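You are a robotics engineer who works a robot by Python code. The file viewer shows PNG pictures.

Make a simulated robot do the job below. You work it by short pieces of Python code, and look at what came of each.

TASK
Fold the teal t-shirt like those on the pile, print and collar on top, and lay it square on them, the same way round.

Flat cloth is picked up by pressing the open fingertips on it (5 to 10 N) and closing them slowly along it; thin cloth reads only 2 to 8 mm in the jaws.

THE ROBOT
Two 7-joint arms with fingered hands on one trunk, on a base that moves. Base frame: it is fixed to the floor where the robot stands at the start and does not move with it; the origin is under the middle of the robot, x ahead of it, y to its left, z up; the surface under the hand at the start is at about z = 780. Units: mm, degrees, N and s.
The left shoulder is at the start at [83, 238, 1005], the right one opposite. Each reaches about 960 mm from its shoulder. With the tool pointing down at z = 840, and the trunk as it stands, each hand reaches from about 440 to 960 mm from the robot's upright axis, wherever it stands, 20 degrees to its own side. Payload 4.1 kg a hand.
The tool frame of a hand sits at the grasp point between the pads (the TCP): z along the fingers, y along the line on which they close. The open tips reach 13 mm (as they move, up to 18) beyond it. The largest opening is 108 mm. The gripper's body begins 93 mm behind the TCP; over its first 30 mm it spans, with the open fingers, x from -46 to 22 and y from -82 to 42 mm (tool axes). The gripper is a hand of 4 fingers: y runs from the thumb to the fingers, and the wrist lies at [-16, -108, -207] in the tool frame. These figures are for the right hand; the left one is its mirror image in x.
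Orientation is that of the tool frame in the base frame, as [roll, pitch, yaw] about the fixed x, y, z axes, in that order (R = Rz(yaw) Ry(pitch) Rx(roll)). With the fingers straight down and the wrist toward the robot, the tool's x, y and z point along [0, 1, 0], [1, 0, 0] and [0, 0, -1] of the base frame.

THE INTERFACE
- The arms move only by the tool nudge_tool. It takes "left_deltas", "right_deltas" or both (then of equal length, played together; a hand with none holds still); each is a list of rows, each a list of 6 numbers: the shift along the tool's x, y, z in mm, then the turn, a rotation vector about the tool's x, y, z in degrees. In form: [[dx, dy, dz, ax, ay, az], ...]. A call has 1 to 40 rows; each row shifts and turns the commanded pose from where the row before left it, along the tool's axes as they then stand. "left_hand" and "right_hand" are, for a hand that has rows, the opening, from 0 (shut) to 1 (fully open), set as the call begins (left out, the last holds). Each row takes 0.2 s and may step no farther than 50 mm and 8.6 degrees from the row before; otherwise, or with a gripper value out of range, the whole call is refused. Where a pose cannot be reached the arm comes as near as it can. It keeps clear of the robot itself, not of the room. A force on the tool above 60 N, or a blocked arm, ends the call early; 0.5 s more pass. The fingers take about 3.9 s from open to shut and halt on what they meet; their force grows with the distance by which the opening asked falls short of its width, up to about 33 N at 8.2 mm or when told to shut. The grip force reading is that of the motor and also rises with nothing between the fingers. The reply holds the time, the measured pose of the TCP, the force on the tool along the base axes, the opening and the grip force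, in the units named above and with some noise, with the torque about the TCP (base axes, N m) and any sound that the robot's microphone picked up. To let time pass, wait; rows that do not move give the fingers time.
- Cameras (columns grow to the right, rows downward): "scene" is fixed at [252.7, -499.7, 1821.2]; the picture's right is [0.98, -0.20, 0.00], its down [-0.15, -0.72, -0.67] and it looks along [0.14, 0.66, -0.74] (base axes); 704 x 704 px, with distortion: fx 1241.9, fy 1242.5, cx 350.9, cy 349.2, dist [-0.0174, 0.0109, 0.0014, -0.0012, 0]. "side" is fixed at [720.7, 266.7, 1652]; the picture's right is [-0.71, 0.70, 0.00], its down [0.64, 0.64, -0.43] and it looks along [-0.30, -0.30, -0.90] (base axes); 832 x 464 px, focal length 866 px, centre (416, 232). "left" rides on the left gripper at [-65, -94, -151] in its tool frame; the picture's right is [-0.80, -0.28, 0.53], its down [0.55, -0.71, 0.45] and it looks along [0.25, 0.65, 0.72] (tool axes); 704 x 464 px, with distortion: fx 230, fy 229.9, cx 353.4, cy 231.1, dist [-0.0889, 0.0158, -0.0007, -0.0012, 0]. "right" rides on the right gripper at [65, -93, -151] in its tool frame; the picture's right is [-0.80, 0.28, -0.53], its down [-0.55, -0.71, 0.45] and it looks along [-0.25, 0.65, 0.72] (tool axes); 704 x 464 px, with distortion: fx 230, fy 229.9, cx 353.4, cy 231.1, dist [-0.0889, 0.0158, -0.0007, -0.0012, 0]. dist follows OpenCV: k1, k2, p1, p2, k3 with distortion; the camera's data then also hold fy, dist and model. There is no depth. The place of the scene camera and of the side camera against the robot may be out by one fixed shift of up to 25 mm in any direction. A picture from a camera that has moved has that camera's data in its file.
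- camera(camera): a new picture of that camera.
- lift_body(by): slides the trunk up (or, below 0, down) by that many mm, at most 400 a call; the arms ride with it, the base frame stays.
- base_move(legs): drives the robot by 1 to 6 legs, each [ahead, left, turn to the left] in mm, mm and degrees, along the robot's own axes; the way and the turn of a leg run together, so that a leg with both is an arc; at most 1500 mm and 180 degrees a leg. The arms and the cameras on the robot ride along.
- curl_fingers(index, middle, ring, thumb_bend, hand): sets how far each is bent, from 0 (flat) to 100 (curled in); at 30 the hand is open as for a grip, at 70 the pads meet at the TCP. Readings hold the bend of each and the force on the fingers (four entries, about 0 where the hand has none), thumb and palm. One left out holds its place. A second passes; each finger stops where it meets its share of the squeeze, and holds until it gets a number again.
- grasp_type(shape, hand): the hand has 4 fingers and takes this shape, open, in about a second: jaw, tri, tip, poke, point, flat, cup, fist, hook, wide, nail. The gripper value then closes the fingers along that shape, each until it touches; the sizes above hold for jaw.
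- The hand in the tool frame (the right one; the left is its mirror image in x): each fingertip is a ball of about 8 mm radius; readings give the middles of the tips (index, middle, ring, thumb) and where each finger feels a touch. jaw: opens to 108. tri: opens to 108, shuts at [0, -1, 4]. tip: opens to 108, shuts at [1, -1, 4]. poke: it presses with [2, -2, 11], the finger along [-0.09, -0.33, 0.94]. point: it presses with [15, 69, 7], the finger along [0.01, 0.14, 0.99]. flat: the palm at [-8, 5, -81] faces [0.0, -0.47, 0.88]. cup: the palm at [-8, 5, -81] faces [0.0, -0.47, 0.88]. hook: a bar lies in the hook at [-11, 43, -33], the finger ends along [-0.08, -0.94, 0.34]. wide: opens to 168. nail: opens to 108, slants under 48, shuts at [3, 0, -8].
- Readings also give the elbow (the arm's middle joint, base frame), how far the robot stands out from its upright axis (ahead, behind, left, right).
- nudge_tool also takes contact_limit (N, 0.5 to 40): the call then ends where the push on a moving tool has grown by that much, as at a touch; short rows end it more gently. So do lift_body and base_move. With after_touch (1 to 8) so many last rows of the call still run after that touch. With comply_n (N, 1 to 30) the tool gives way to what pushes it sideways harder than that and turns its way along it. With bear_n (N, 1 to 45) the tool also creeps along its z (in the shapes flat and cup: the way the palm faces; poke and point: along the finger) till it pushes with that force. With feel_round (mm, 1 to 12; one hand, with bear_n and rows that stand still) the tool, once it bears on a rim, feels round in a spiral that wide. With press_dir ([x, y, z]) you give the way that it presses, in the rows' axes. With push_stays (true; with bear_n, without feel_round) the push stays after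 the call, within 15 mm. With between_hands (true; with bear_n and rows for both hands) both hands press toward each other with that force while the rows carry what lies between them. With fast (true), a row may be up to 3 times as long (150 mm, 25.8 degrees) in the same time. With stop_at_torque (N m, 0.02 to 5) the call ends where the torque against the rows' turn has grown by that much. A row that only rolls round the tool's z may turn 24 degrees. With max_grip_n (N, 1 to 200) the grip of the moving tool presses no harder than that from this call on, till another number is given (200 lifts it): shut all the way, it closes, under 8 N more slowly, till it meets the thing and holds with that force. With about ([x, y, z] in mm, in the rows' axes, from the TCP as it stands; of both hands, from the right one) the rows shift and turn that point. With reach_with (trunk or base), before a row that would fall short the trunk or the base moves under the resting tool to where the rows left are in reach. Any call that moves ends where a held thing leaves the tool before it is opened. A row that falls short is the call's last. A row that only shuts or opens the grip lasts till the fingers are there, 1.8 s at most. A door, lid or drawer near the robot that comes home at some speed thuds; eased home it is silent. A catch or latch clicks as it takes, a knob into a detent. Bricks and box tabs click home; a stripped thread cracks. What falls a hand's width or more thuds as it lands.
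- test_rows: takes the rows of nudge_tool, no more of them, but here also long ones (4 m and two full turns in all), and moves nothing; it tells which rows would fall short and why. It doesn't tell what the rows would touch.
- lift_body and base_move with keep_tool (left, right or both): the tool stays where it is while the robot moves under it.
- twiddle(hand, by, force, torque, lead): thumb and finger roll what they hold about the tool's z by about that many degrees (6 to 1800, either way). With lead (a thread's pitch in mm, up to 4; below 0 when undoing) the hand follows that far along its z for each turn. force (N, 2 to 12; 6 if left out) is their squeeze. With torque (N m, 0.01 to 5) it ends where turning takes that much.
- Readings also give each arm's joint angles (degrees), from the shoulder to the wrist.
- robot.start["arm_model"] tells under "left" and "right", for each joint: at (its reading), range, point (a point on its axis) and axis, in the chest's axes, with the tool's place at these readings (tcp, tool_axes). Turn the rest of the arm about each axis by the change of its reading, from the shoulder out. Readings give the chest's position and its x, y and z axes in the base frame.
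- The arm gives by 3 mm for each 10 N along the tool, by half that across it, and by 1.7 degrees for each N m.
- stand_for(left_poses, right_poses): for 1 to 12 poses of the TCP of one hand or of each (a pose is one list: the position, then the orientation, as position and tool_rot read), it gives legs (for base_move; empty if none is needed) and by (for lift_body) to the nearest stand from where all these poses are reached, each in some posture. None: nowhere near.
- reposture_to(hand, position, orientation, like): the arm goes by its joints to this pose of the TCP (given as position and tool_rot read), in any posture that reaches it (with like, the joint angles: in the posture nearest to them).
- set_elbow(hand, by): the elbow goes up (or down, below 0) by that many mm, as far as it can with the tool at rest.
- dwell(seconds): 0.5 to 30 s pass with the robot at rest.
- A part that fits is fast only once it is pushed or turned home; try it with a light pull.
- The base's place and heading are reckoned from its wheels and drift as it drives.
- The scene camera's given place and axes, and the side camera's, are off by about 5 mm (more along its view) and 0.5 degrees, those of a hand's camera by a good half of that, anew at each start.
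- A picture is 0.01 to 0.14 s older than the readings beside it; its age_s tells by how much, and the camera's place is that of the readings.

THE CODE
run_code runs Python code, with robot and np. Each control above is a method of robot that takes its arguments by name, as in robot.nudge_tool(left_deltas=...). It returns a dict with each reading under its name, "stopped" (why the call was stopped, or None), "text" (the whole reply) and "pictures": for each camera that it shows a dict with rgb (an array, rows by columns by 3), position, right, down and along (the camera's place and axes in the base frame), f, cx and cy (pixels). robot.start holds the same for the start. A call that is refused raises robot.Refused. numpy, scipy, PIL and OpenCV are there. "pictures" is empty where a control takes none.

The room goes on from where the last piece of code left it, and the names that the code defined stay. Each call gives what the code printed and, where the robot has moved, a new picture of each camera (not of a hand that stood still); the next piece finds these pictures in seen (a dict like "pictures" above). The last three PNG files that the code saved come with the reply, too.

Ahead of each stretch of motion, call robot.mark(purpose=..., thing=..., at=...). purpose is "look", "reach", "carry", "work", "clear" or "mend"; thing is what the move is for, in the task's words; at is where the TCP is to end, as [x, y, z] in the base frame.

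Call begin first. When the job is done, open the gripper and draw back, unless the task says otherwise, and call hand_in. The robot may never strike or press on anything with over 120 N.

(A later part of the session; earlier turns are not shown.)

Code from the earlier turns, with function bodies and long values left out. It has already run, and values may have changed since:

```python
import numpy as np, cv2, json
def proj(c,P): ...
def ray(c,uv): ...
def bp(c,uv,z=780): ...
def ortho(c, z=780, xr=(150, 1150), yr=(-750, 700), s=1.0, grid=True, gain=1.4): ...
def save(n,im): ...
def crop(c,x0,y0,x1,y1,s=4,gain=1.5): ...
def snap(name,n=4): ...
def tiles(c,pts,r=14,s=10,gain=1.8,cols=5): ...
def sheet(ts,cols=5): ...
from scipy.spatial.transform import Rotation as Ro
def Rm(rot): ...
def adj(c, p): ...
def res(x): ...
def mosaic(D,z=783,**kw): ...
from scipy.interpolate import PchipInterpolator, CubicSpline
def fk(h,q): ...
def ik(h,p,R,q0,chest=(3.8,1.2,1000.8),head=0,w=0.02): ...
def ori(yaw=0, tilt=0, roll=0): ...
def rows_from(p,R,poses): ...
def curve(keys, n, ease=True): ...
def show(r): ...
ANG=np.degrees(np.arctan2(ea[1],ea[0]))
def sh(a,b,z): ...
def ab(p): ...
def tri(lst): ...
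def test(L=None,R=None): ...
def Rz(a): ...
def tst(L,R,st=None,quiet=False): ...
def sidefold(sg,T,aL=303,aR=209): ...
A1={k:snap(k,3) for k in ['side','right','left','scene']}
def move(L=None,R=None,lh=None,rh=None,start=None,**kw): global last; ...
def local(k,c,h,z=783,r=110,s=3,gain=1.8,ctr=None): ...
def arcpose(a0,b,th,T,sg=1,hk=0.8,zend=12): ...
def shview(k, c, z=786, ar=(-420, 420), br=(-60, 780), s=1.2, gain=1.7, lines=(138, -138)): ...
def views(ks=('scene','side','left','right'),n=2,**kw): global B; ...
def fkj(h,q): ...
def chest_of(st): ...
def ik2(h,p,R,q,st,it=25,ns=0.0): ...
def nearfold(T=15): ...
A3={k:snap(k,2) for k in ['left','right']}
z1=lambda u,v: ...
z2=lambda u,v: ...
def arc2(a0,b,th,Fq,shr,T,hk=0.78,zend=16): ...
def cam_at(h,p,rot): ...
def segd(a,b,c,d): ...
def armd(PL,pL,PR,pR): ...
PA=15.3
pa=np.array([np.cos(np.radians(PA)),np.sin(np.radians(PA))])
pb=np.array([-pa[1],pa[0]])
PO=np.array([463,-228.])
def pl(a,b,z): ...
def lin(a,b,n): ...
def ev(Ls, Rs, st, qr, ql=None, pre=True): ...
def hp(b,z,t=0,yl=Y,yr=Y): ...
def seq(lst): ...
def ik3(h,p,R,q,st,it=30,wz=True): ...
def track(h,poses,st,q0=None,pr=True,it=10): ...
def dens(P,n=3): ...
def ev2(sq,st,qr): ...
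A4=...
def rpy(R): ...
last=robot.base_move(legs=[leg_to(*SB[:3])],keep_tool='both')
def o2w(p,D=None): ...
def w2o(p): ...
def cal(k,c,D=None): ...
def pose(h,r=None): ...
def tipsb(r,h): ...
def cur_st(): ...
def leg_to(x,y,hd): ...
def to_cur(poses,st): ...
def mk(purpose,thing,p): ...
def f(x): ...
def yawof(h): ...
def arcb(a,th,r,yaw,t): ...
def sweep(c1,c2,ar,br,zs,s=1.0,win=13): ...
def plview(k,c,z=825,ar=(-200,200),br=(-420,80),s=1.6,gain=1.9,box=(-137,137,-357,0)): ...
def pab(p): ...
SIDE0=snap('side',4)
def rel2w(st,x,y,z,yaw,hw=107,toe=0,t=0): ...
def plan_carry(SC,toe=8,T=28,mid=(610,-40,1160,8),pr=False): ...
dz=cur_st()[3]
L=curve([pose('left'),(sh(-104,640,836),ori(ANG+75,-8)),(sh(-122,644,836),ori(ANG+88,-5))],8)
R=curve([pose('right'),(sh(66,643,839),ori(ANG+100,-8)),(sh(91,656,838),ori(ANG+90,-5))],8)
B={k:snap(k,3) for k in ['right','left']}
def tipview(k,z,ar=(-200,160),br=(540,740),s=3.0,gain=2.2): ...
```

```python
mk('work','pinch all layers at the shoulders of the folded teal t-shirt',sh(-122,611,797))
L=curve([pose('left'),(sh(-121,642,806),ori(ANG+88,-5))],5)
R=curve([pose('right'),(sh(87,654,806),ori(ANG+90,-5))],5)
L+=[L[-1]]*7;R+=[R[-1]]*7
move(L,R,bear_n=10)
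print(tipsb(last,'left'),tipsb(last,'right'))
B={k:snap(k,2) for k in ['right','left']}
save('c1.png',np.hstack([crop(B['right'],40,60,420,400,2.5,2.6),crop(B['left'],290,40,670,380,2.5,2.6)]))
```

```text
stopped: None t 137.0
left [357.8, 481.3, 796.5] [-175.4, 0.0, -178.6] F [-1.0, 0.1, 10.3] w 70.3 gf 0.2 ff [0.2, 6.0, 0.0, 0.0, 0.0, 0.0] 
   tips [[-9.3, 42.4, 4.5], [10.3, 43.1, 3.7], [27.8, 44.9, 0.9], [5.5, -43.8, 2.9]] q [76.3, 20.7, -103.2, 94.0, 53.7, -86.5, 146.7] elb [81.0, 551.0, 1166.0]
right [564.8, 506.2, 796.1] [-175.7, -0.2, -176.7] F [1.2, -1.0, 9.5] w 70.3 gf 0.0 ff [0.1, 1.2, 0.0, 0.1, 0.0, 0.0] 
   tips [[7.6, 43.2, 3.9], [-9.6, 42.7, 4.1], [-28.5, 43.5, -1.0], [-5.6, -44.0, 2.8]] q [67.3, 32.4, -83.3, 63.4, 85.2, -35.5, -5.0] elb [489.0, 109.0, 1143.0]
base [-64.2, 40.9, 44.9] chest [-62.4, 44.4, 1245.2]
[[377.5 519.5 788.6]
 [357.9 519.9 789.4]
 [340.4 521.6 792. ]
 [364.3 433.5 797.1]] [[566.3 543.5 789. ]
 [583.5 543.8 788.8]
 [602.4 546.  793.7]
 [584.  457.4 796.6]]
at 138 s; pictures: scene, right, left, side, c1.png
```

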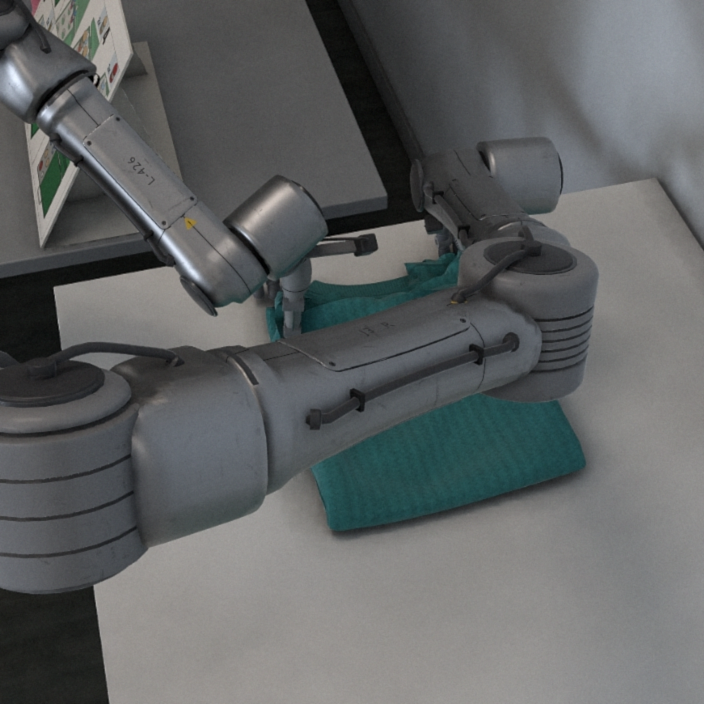

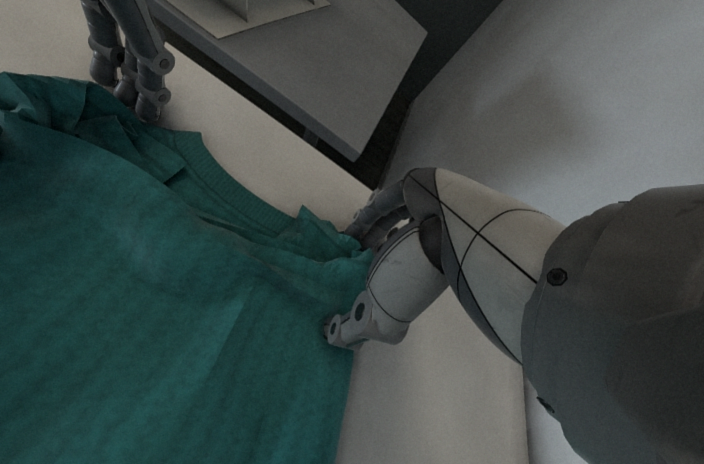

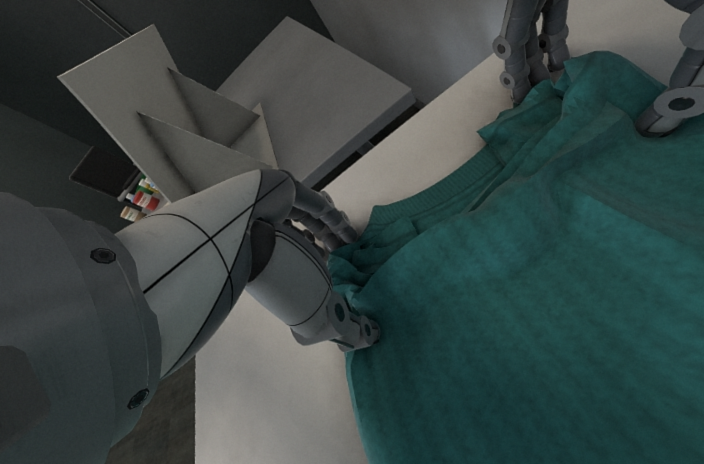

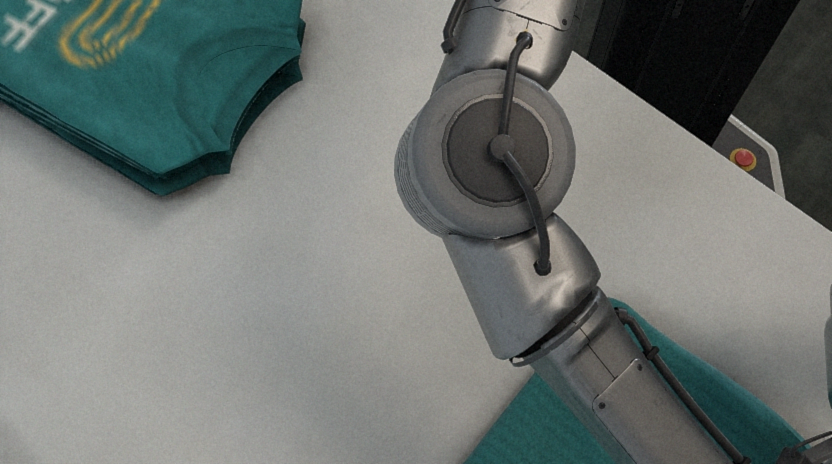

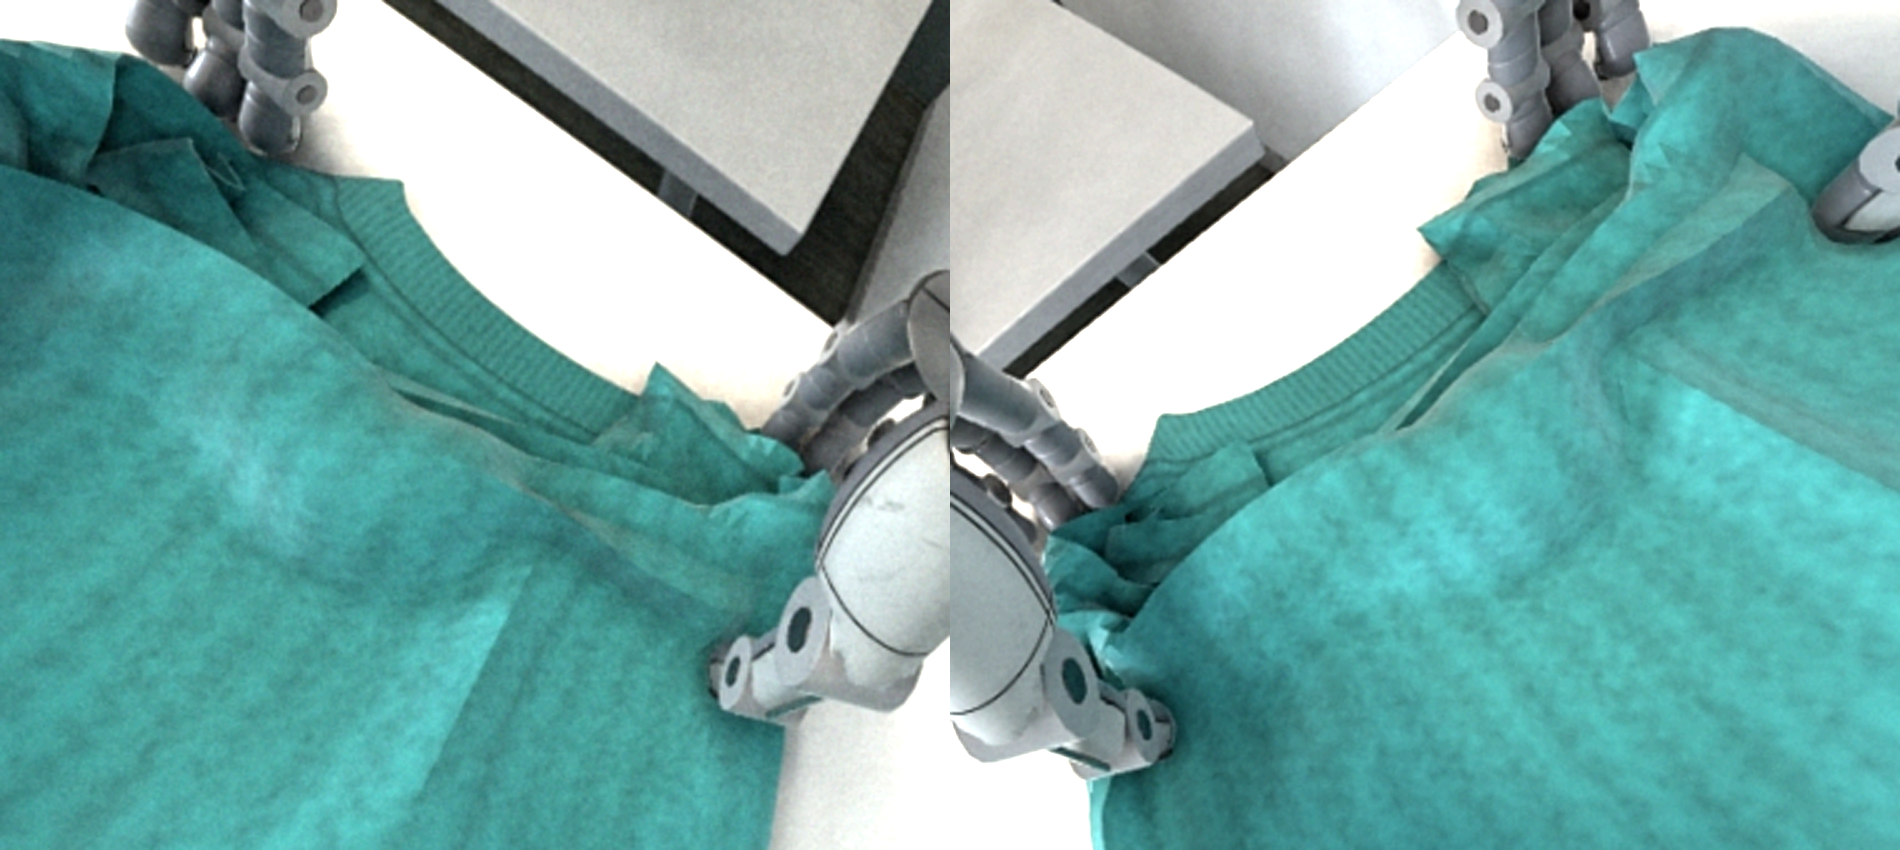

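```python
def sweep_rows(h,n=11):
    p,R=pose(h);th=np.array([0,-43.5,2.8]);T0=p+R@th;yw=yawof(h);t0=np.degrees(np.arcsin(R[2,1]));out=[]
    for i in range(1,n+1):
        y=43.5-2.72*i;t=t0-(np.degrees(np.arcsin(6.6/(2*y)))-np.degrees(np.arcsin(6.6/87)))
        R2=R@Ro.from_euler('x',-(t-t0),degrees=True).as_matrix()
        if abs(np.degrees(np.arcsin(R2[2,1]))-t)>0.3: R2=R@Ro.from_euler('x',(t-t0),degrees=True).as_matrix()
        out.append((T0-R2@np.array([0,-y,2.8]),R2))
    return out
L=sweep_rows('left');R=sweep_rows('right');print(ab(L[-1][0]),L[-1][0][2],np.degrees(np.arcsin(L[-1][1][2,1])))
L+=[L[-1]]*4;R+=[R[-1]]*4
move(L,R,0,0,bear_n=10)
print(tipsb(last,'left'),tipsb(last,'right'))
B={k:snap(k,2) for k in ['right','left']}
save('c1.png',np.hstack([crop(B['right'],40,60,420,400,2.5,2.6),crop(B['left'],290,40,670,380,2.5,2.6)]))
```

```text
[-122.3  610.8] 796.5534847836041 -14.313175324196552
stopped: None t 141.1
left [359.0, 453.1, 797.0] [-165.4, 0.2, -178.7] F [2.0, 2.2, 6.8] w 3.1 gf 0.1 ff [0.7, 0.0, 0.0, 0.1, 0.1, 0.0] 
   tips [[-9.2, 11.7, 5.6], [9.2, 4.6, 5.5], [28.3, 0.9, -0.3], [0.9, -18.4, 4.7]] q [74.6, 22.7, -98.4, 95.8, 57.8, -82.3, 143.5] elb [69.0, 559.0, 1161.0]
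right [565.9, 478.1, 797.1] [-165.7, -0.2, -176.5] F [-0.1, 1.1, 7.9] w 2.4 gf 0.1 ff [0.0, 0.0, 0.0, 0.1, 0.0, 0.1] 
   tips [[10.2, 9.2, 6.8], [-9.7, 6.7, 5.0], [-27.7, -0.4, -0.1], [-1.2, -20.9, 4.5]] q [69.7, 32.2, -85.5, 63.3, 86.4, -45.0, -3.8] elb [490.0, 118.0, 1156.0]
base [-64.2, 40.9, 44.9] chest [-61.7, 46.0, 1245.1]
[[379.1 459.3 788.7]
 [360.8 452.2 790.5]
 [341.7 449.7 797. ]
 [369.5 430.3 797.1]] [[566.5 479.7 788.3]
 [586.5 478.8 790.6]
 [604.8 474.2 797.2]
 [579.5 451.8 797.9]]
at 143 s; pictures: scene, right, left, side, c1.png
```

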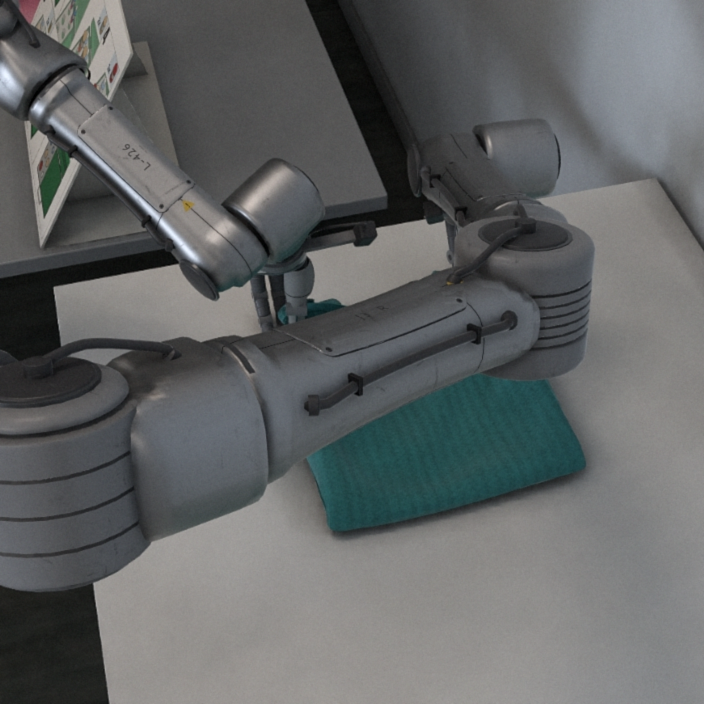

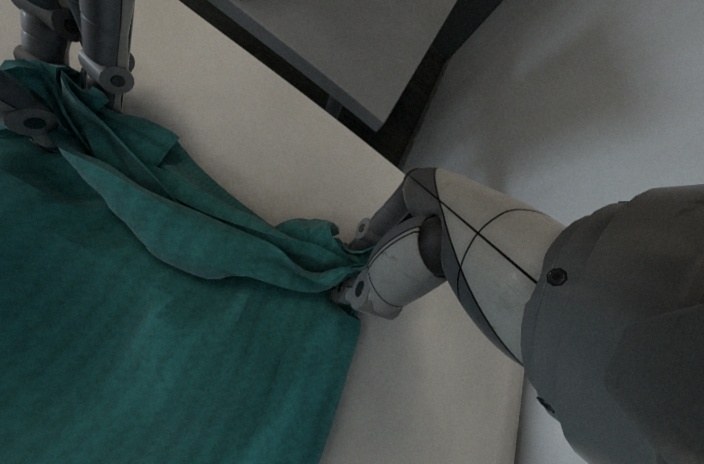

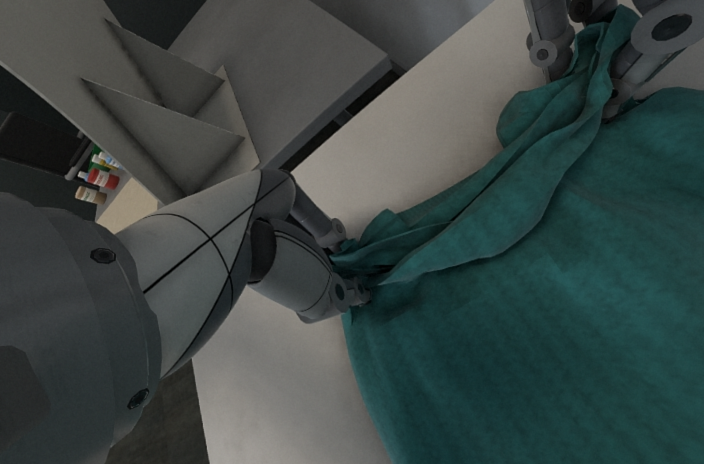

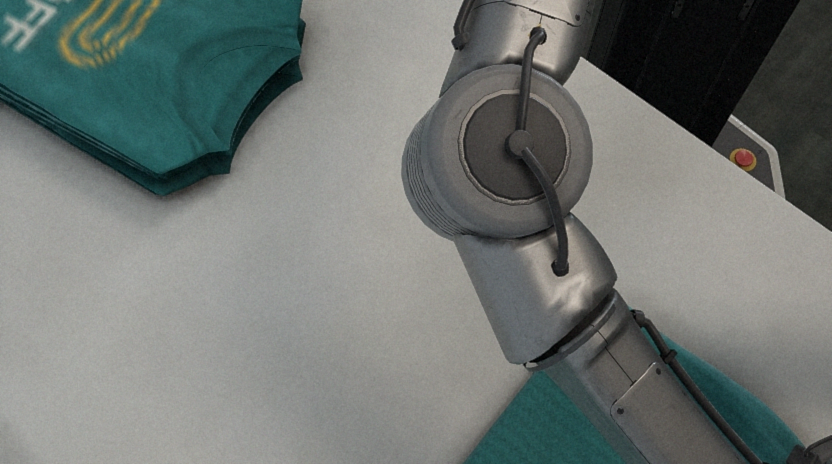

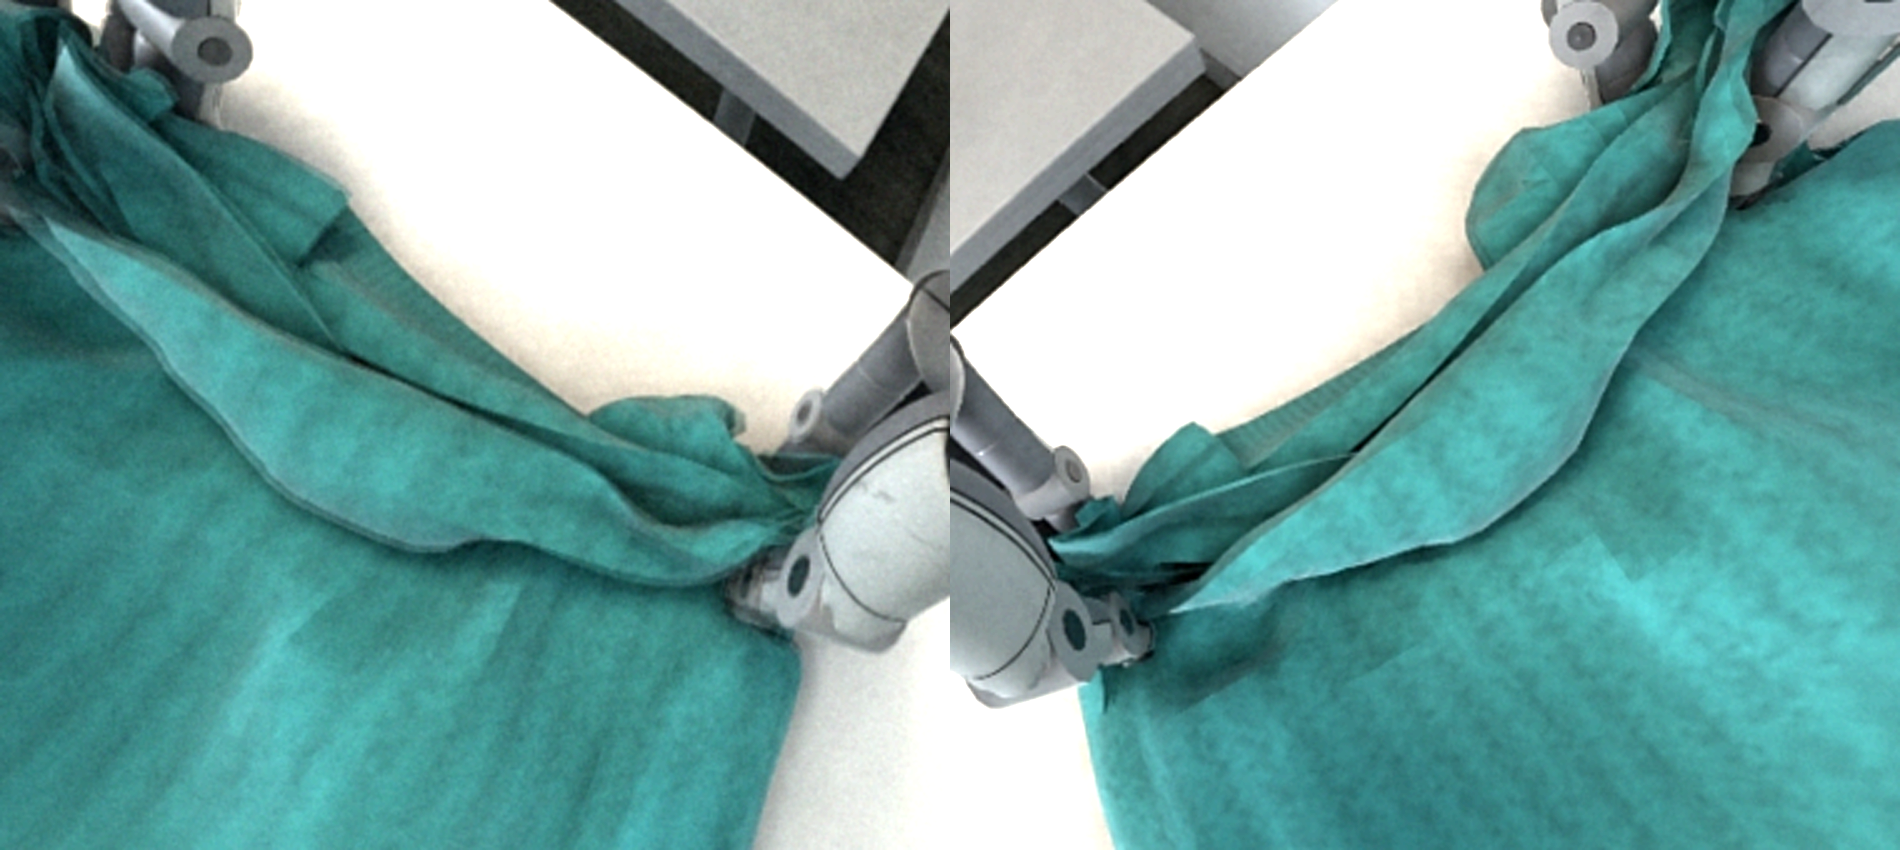

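```python
r=robot.camera(camera='left');print(r['text'][:1500])
```

```text
taken
at 143 s; pictures: none, as the robot has not moved
```

```python
last=robot.dwell(seconds=0.5);show(last);print(last['left_bend'],last['right_bend'])
```

```text
stopped: None t 143.6
left [359.3, 452.1, 797.5] [-165.3, 0.3, -178.8] F [2.3, 1.6, 7.3] w 0.0 gf 33.3 ff [0.0, 0.0, 0.0, 0.0, 0.0, 0.0] 
   tips [[-9.4, 5.2, 4.5], [9.1, 4.1, 5.9], [28.3, 0.9, -0.3], [0.2, -14.8, 5.0]] q [74.6, 22.6, -98.4, 95.7, 57.9, -82.2, 143.5] elb [69.0, 559.0, 1160.0]
right [566.3, 476.4, 797.4] [-165.4, -0.1, -176.6] F [-0.7, -2.4, 10.5] w 0.0 gf 32.6 ff [0.1, 0.0, 0.0, 0.0, 0.0, 0.0] 
   tips [[9.5, 2.0, 4.0], [-8.4, 5.1, 5.8], [-27.7, -0.4, -0.1], [-0.3, -17.0, 4.1]] q [69.7, 32.1, -85.6, 63.1, 86.4, -45.3, -3.7] elb [489.0, 118.0, 1156.0]
base [-64.2, 40.9, 44.9] chest [-62.3, 45.1, 1245.2]
[68.0, 70.0, 71.0, 67.0] [70.0, 70.0, 72.0, 66.0]
at 144 s; pictures: scene, side
```

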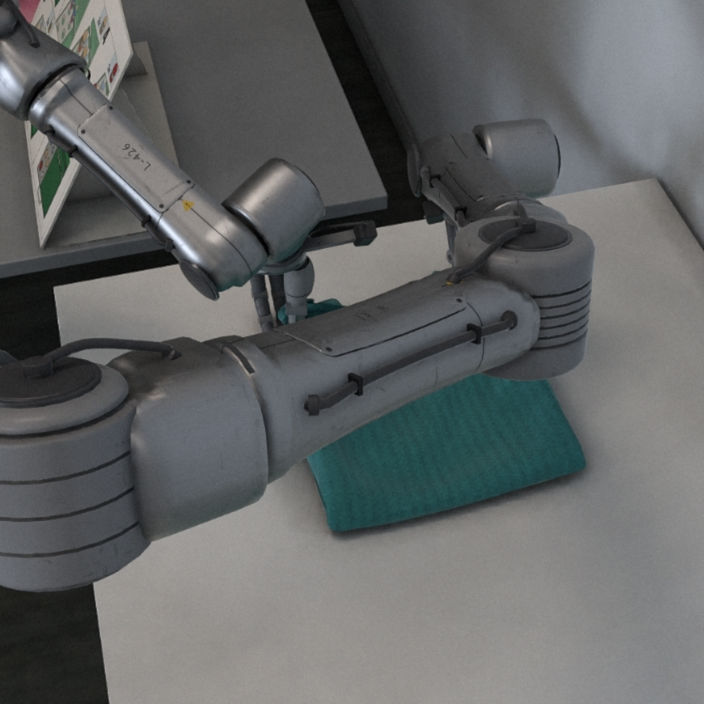

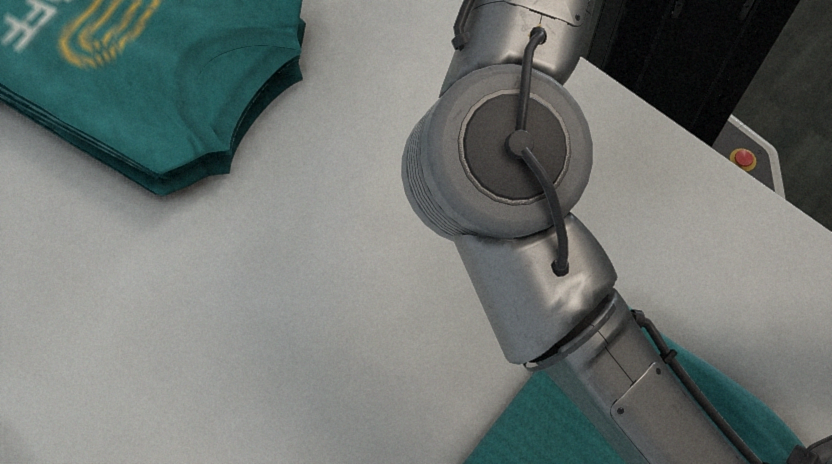

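```python
aL0,bL0=ab(pose('left')[0]);aR0,bR0=ab(pose('right')[0]);print(aL0,bL0,aR0,bR0)
mk('carry','folded teal t-shirt to the pile',pl(108,-85,865))
L=curve([pose('left'),(sh(aL0,bL0-3,835),ori(ANG+88,-10)),(sh(aL0-1,bL0-22,910),ori(ANG+86,-4))],7)
R=curve([pose('right'),(sh(aR0,bR0-3,835),ori(ANG+90,-10)),(sh(aR0+1,bR0-22,910),ori(ANG+90,-4))],7)
move(L,R)
B={k:snap(k,2) for k in ['right','left']}
save('c1.png',np.hstack([crop(B['right'],40,60,420,400,2.5,2.6),crop(B['left'],290,40,670,380,2.5,2.6)]))
```

```text
-121.53718391861035 611.3097238414186 86.55219556241825 623.0698321402581
stopped: None t 146.6
left [359.7, 429.1, 905.9] [-175.9, -0.3, 179.5] F [2.7, 0.1, -2.0] w 0.0 gf 32.3 ff [0.0, 0.0, 0.0, 0.1, 0.0, 0.1] 
   tips [[-9.4, 5.2, 4.5], [8.6, 4.7, 7.2], [28.3, 0.9, -0.3], [-0.1, -14.5, 4.9]] q [84.6, 22.1, -95.5, 107.1, 62.2, -97.8, 150.1] elb [96.0, 552.0, 1228.0]
right [568.7, 453.6, 904.6] [-176.0, 0.0, -176.4] F [-2.4, -1.6, -0.8] w 0.0 gf 32.5 ff [0.0, 0.0, 0.0, 0.0, 0.1, 0.0] 
   tips [[8.7, 2.6, 5.2], [-8.1, 6.3, 6.9], [-27.7, -0.4, -0.1], [-0.1, -15.5, 4.2]] q [71.6, 48.9, -81.7, 87.4, 80.8, -40.8, 6.6] elb [535.0, 31.0, 1214.0]
base [-64.2, 40.9, 44.9] chest [-59.9, 46.1, 1246.4]
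at 148 s; pictures: scene, right, left, side, c1.png
```

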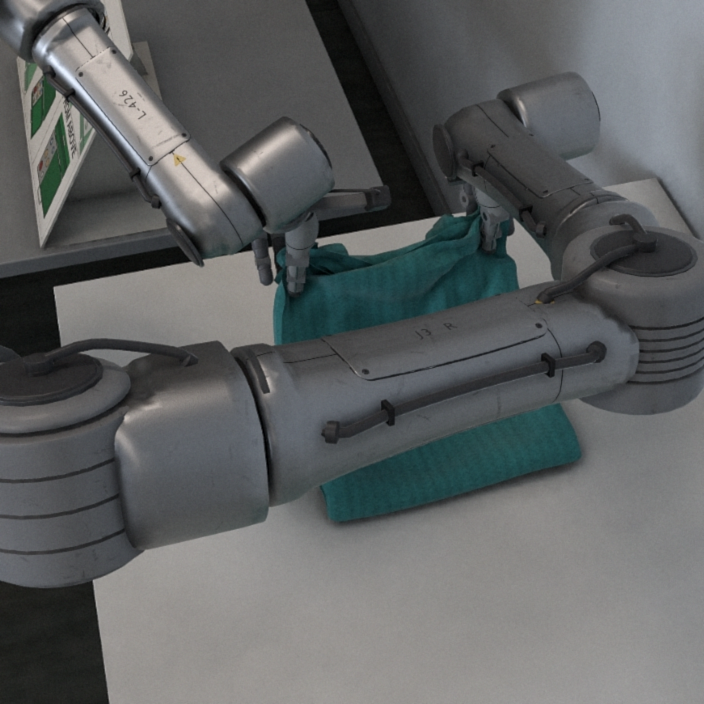

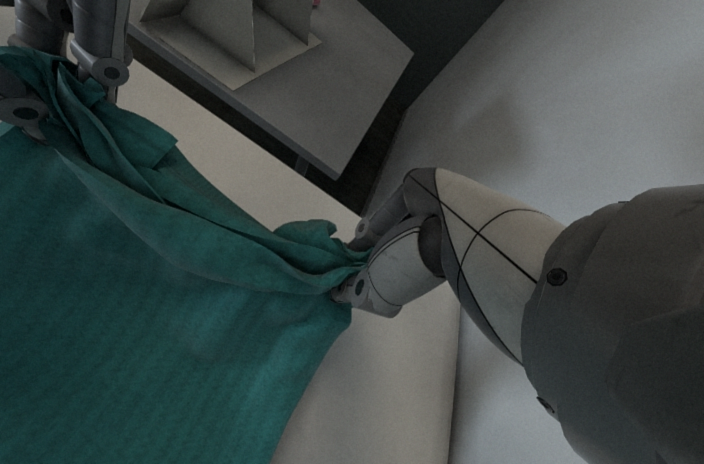

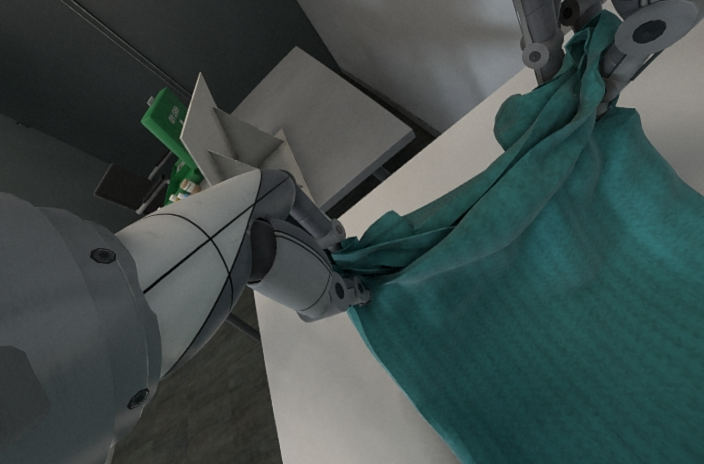

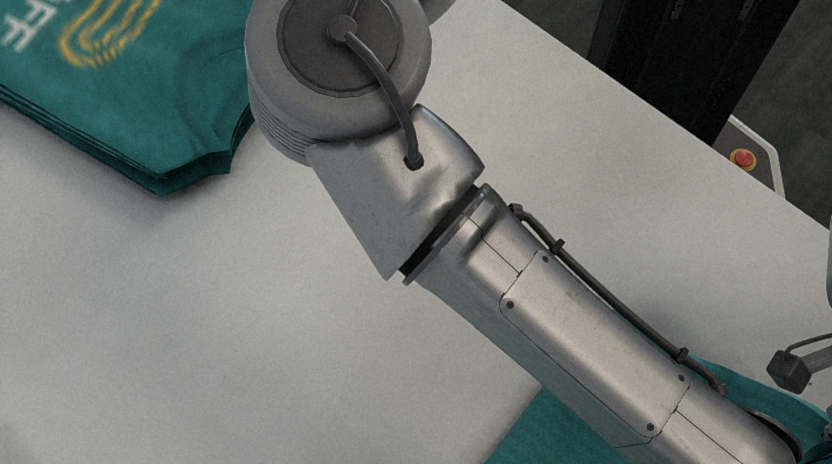

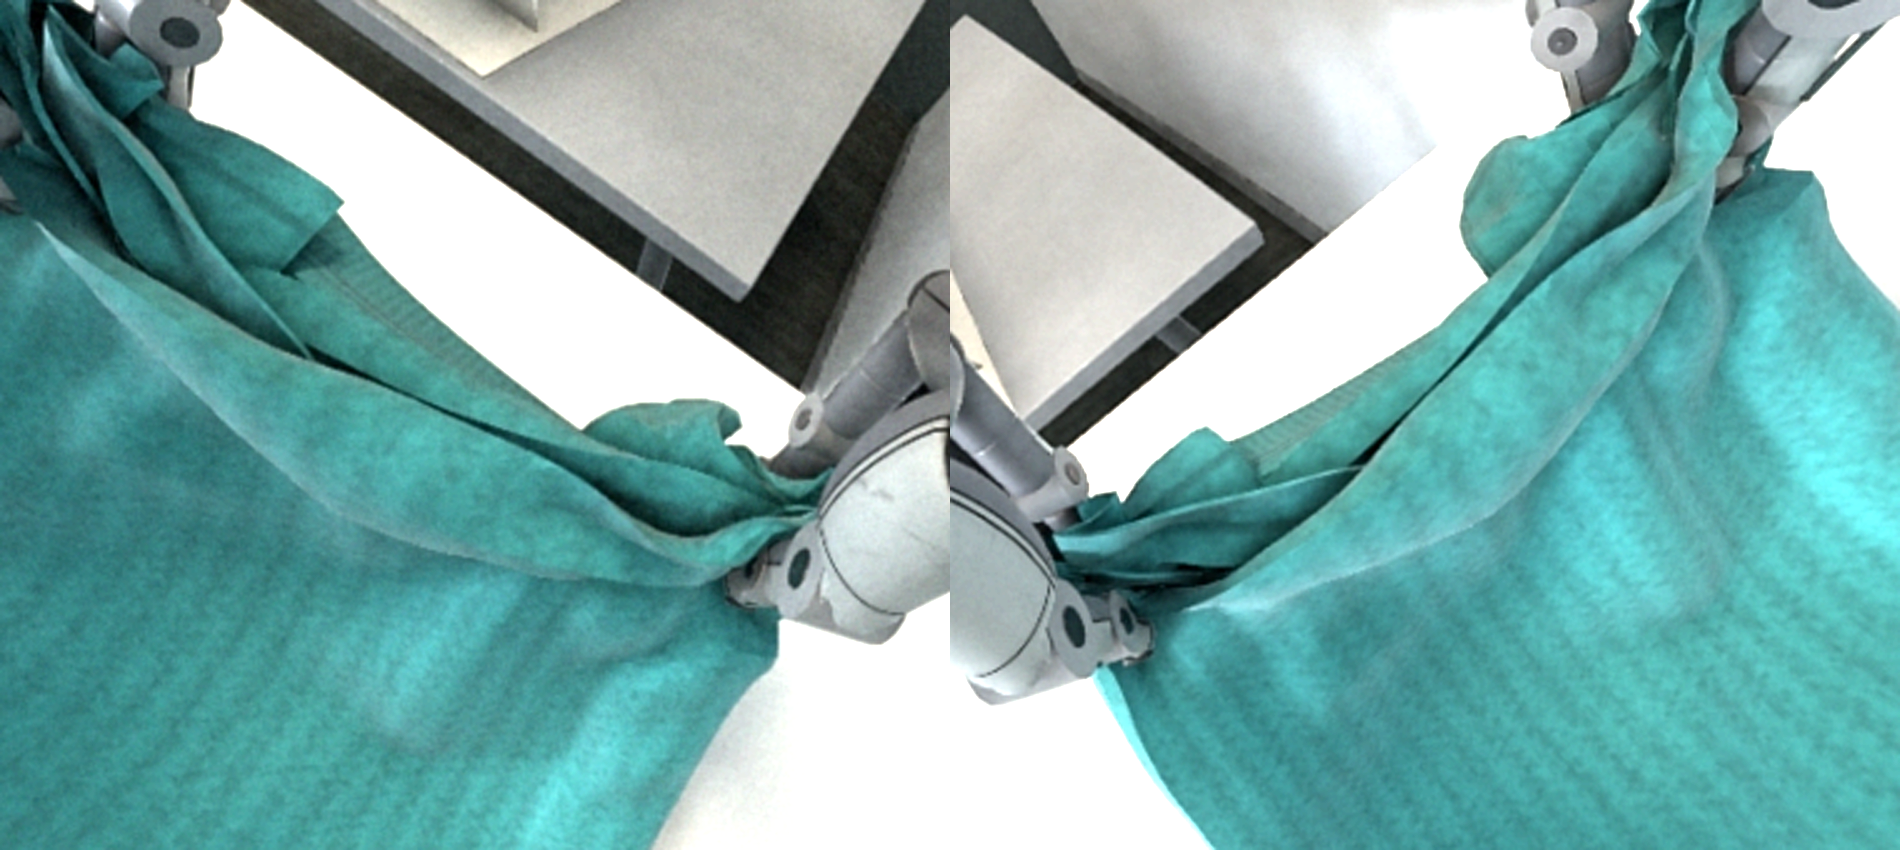

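```python
def pair(c,yaw,hw=105.5,toe=0,t=0):
    d=Rz(yaw)@np.array([0,hw,0]);return (c+d,ori(yaw-toe,t)),(c-d,ori(yaw+toe,t))
def paircurve(keys,n):
    K=np.array(keys,float);d=np.maximum(np.linalg.norm(np.diff(K[:,:3],axis=0),axis=1),np.abs(np.diff(K[:,3]))*5);s=np.r_[0,np.cumsum(d)]/d.sum()
    u=np.arange(1,n+1)/n;u=np.clip(0.3*u+0.7*(0.5-0.5*np.cos(np.pi*u)),0,1);V=PchipInterpolator(s,K)(u)
    return seq([pair(v[:3],v[3],v[4],v[5],v[6]) for v in V])
def pairnow():
    pL,pR=pose('left')[0],pose('right')[0];d=pL-pR;yw=np.degrees(np.arctan2(d[1],d[0]))-90
    yw=(yw+180)%360-180;return (pL+pR)/2,yw,np.linalg.norm(d[:2])/2
c0,yw0,hw0=pairnow();st=cur_st();print(c0,yw0,hw0,yawof('left'),yawof('right'))
cm=np.array([st[0],st[1],0])+Rz(st[2])@np.array([610,-40,1165]);print(cm)
keys=[[*c0,yw0,hw0,2,-4],[c0[0]-5,c0[1]-35,1010,yw0-6,105.5,3,0],[cm[0]+12,cm[1]-25,1110,yw0-24,105.5,4,0],[*cm,st[2]+8,105.5,4,0]]
L,R=paircurve(keys,16)
if 'every' in tst(L,R): move(L,R)
```

```text
[475.2 436.9 905.2] 96.3388701126542 105.21555255759479 89.17439745755384 93.25289328943407
[ 407.1  439.1 1165. ]
None every row is in reach
stopped: None t 151.3
left [311.5, 507.5, 1165.5] [-179.9, -0.3, 139.1] F [2.0, 0.3, -0.7] w 0.0 gf 33.4 ff [0.1, 0.0, 0.0, 0.0, 0.0, 0.1] 
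   tips [[-9.9, 5.1, 4.5], [8.6, 4.7, 7.2], [28.3, 0.9, -0.3], [-0.1, -14.5, 4.9]] q [103.2, 54.2, -84.9, 127.4, 68.8, -82.9, 102.3] elb [-63.0, 616.0, 1405.0]
right [480.0, 380.6, 1165.7] [-180.0, -0.3, 146.9] F [-1.1, 0.1, -3.5] w 0.0 gf 32.6 ff [0.0, 0.0, 0.0, 0.0, 0.0, 0.1] 
   tips [[9.9, 4.0, 4.5], [-8.1, 6.3, 6.9], [-27.7, -0.4, -0.1], [-0.1, -13.5, 4.6]] q [89.8, 66.9, -74.1, 125.9, 67.8, -72.1, 72.6] elb [538.0, -49.0, 1353.0]
base [-64.2, 40.9, 44.9] chest [-61.2, 46.3, 1244.4]
at 152 s; pictures: scene, right, left, side
```

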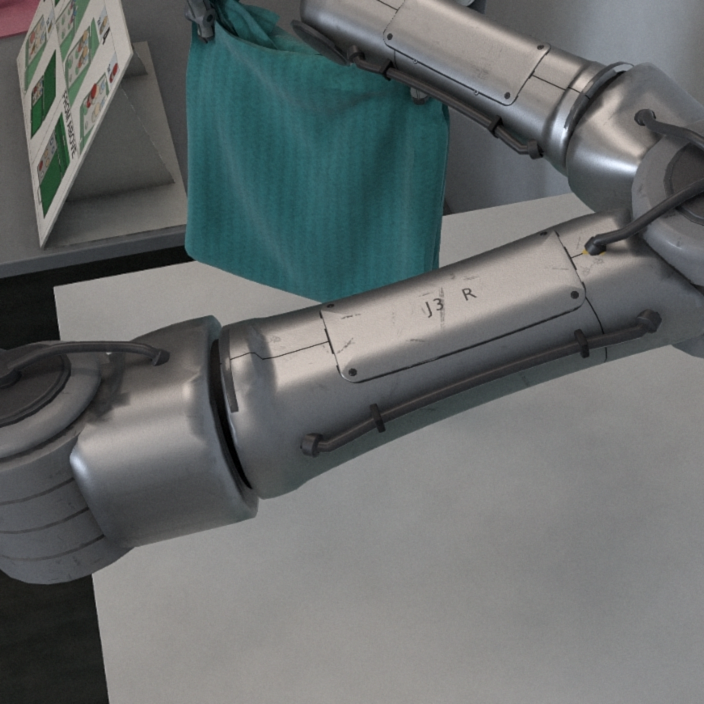

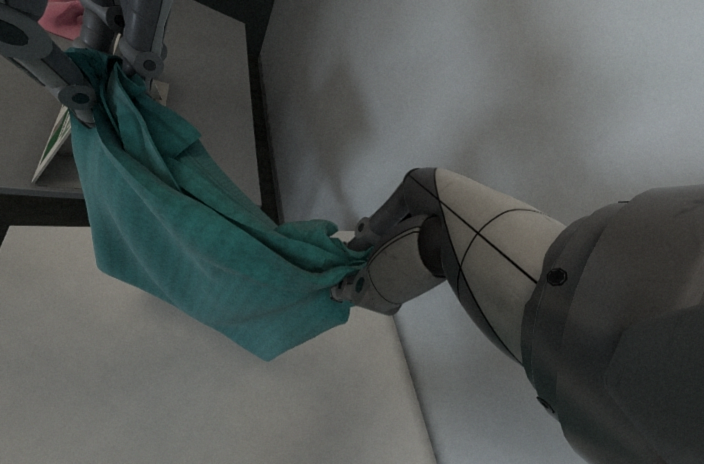

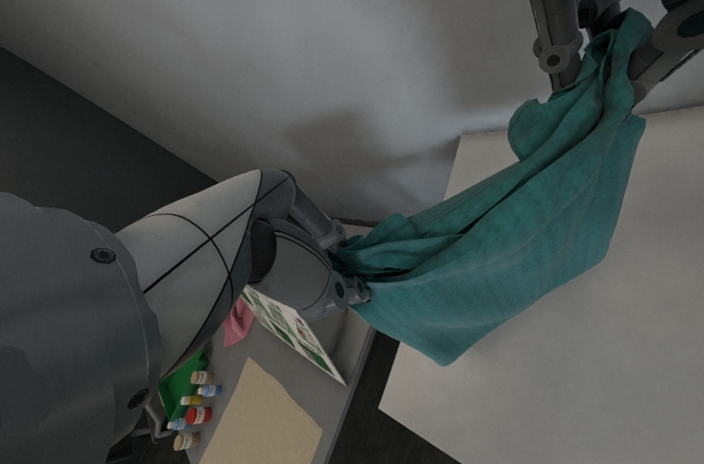

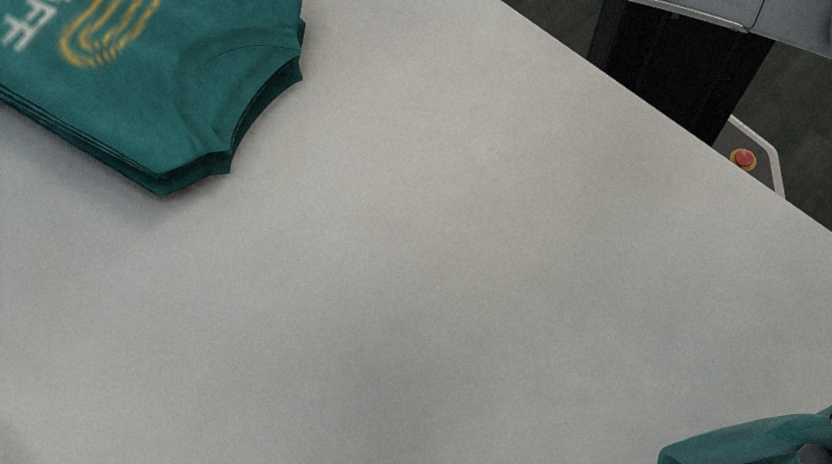

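```python
B={k:snap(k,2) for k in ['right','left']};cl=cal('left',B['left']);cr=cal('right',B['right'])
c0,yw0,hw0=pairnow()
for n,a,b in [('L corner',(444,366),(98,270)),('R corner',(603,261),(268,362))]:
    P,e=tri([(cl,a),(cr,b)]);print(n,Rz(-yw0)@(P-c0),P[2],e)
save('t.png',sheet(tiles(B['left'],{'L':(444,366),'R':(603,261)},r=20,s=7,gain=2.2)+tiles(B['right'],{'L':(98,270),'R':(268,362)},r=20,s=7,gain=2.2),4))
st=cur_st();SC=(st[0]-8,st[1]-15,-51,st[3])
mk('carry','folded teal t-shirt to the pile',pl(108,-85,865))
last=robot.base_move(legs=[leg_to(*SC[:3])]);show(last)
```

```text
L corner [ -61.8  132.8 -259.2] 906.4403417010071 [array([0.2, 0.3]), array([ 0.4, -0.3])]
R corner [ -52.3 -138.3 -264. ] 901.573912010227 [array([-0.8, -0.7]), array([-0.5,  0.8])]
stopped: None t 158.2
left [341.3, -404.7, 1165.4] [-179.9, -0.3, 42.0] F [-0.5, -3.4, 0.2] w 0.0 gf 32.5 ff [0.1, 0.0, 0.0, 0.0, 0.1, 0.0] 
   tips [[-9.9, 5.1, 4.5], [8.6, 4.7, 7.2], [28.3, 0.9, -0.3], [0.5, -13.3, 3.9]] q [103.2, 54.2, -84.9, 127.4, 68.8, -83.0, 102.4] elb [496.1, -46.0, 1405.0]
right [194.4, -556.3, 1165.5] [-180.0, -0.3, 49.8] F [0.0, 0.9, -1.3] w 0.0 gf 32.9 ff [0.0, 0.0, 0.0, 0.0, 0.0, 0.1] 
   tips [[9.9, 4.0, 4.5], [-8.1, 6.3, 6.9], [-27.7, -0.4, -0.1], [-0.1, -13.5, 4.6]] q [89.8, 66.9, -74.1, 125.9, 67.8, -72.0, 72.4] elb [-239.0, -560.0, 1353.0]
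base [-70.7, 25.6, -52.1] chest [-69.9, 22.4, 1244.4]
at 159 s; pictures: scene, right, left, side, t.png
```

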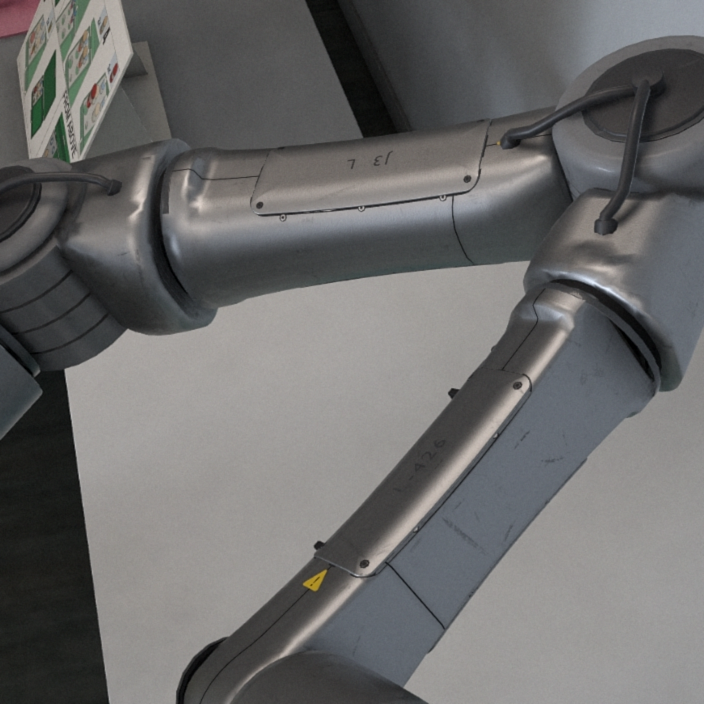

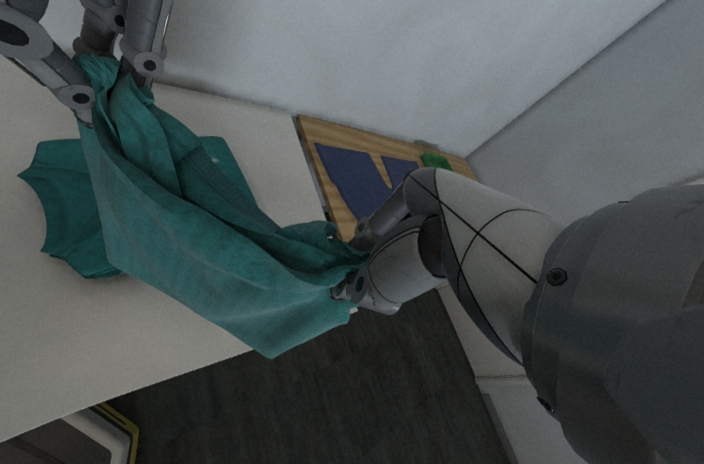

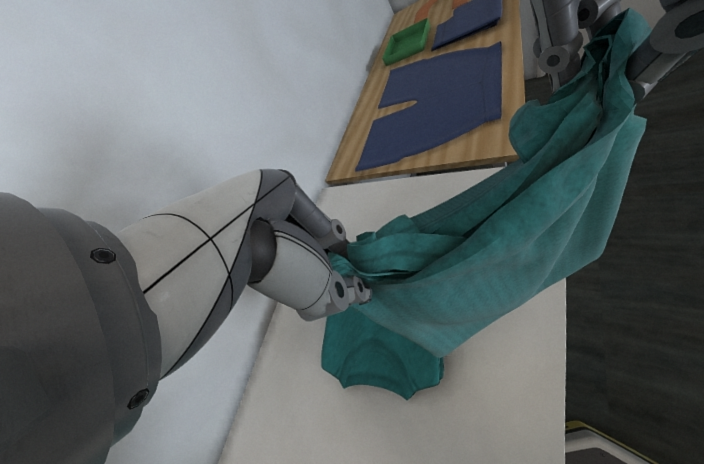

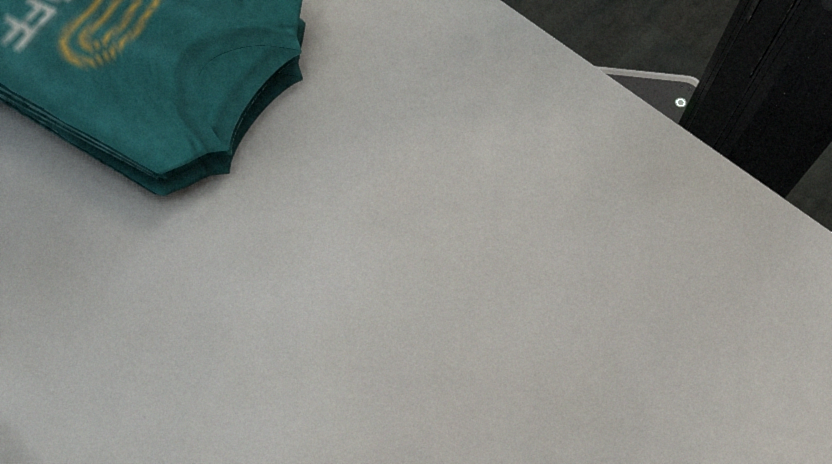

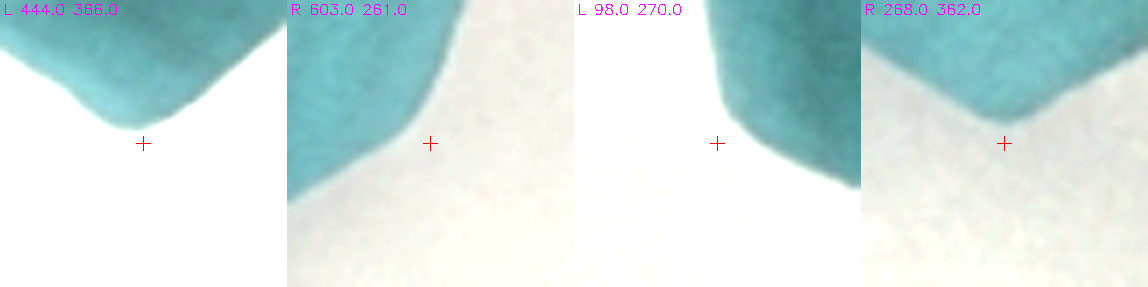

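```python
B={k:snap(k,3) for k in ['right','left','side']}
o_d={'fT':(229,173),'nT':(302,79)};o_r={'fT':(18,175),'nT':(41,250)};o_l={'fT':(343,389),'nT':(408,401)}
save('t.png',sheet(tiles(B['side'],o_d,r=10,s=12)+tiles(B['right'],o_r,r=10,s=12,gain=2.0)+tiles(B['left'],o_l,r=10,s=12,gain=2.0),6))
def edge_pts(c,p0,p1,n=8,w=8):
    g=cv2.GaussianBlur(c['rgb'].astype(np.float32).mean(2),(0,0),0.8);p0=np.array(p0,float);p1=np.array(p1,float);d=(p1-p0)/np.linalg.norm(p1-p0);nn=np.array([-d[1],d[0]]);out=[]
    from scipy.ndimage import map_coordinates
    for u in np.linspace(0,1,n):
        t=np.arange(-w,w,0.1);P=p0+(p1-p0)*u+t[:,None]*nn;v=map_coordinates(g,[P[:,1],P[:,0]],order=1);gr=np.abs(np.gradient(v));k=gr.argmax();m=slice(max(0,k-12),k+13)
        out.append((P[m]*gr[m,None]).sum(0)/gr[m].sum())
    return np.array(out)
eL=edge_pts(B['left'],(565,290),(566,410));eR=edge_pts(B['right'],(10,437),(240,353),w=10);eS=edge_pts(SIDE0,(510,6),(555,39))
eS2=edge_pts(B['side'],(510,6),(590,62));eS3=edge_pts(B['side'],(795,205),(825,227))
for n,k,c,e in (('L','left',B['left'],eL),('R','right',B['right'],eR),('S','side',B['side'],eS2),('S','side',B['side'],eS3)): print(n,np.array([ab(p) for p in bp(cal(k,c),e,780.5)]).T)
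```

```text
L [[-381.7 -381.  -379.9 -379.6 -380.  -379.1 -379.7 -378.2]
 [-356.2 -324.9 -294.7 -266.  -238.5 -211.7 -186.5 -161.4]]
R [[-376.9 -377.  -377.3 -378.4 -379.  -379.2 -380.4 -380.8]
 [ -77.9  -98.3 -124.3 -156.9 -196.2 -241.6 -293.5 -352.2]]
S [[-387.6 -376.3 -376.9 -376.8 -377.  -377.  -377.3 -377.4]
 [  28.5   48.9   66.7   84.4  102.   119.4  136.6  153.7]]
S [[-378.8 -378.9 -378.9 -379.1 -379.  -379.2 -379.1 -379.2]
 [ 435.3  440.8  446.3  451.8  457.3  462.7  468.2  473.6]]
at 162 s; pictures: t.png
```

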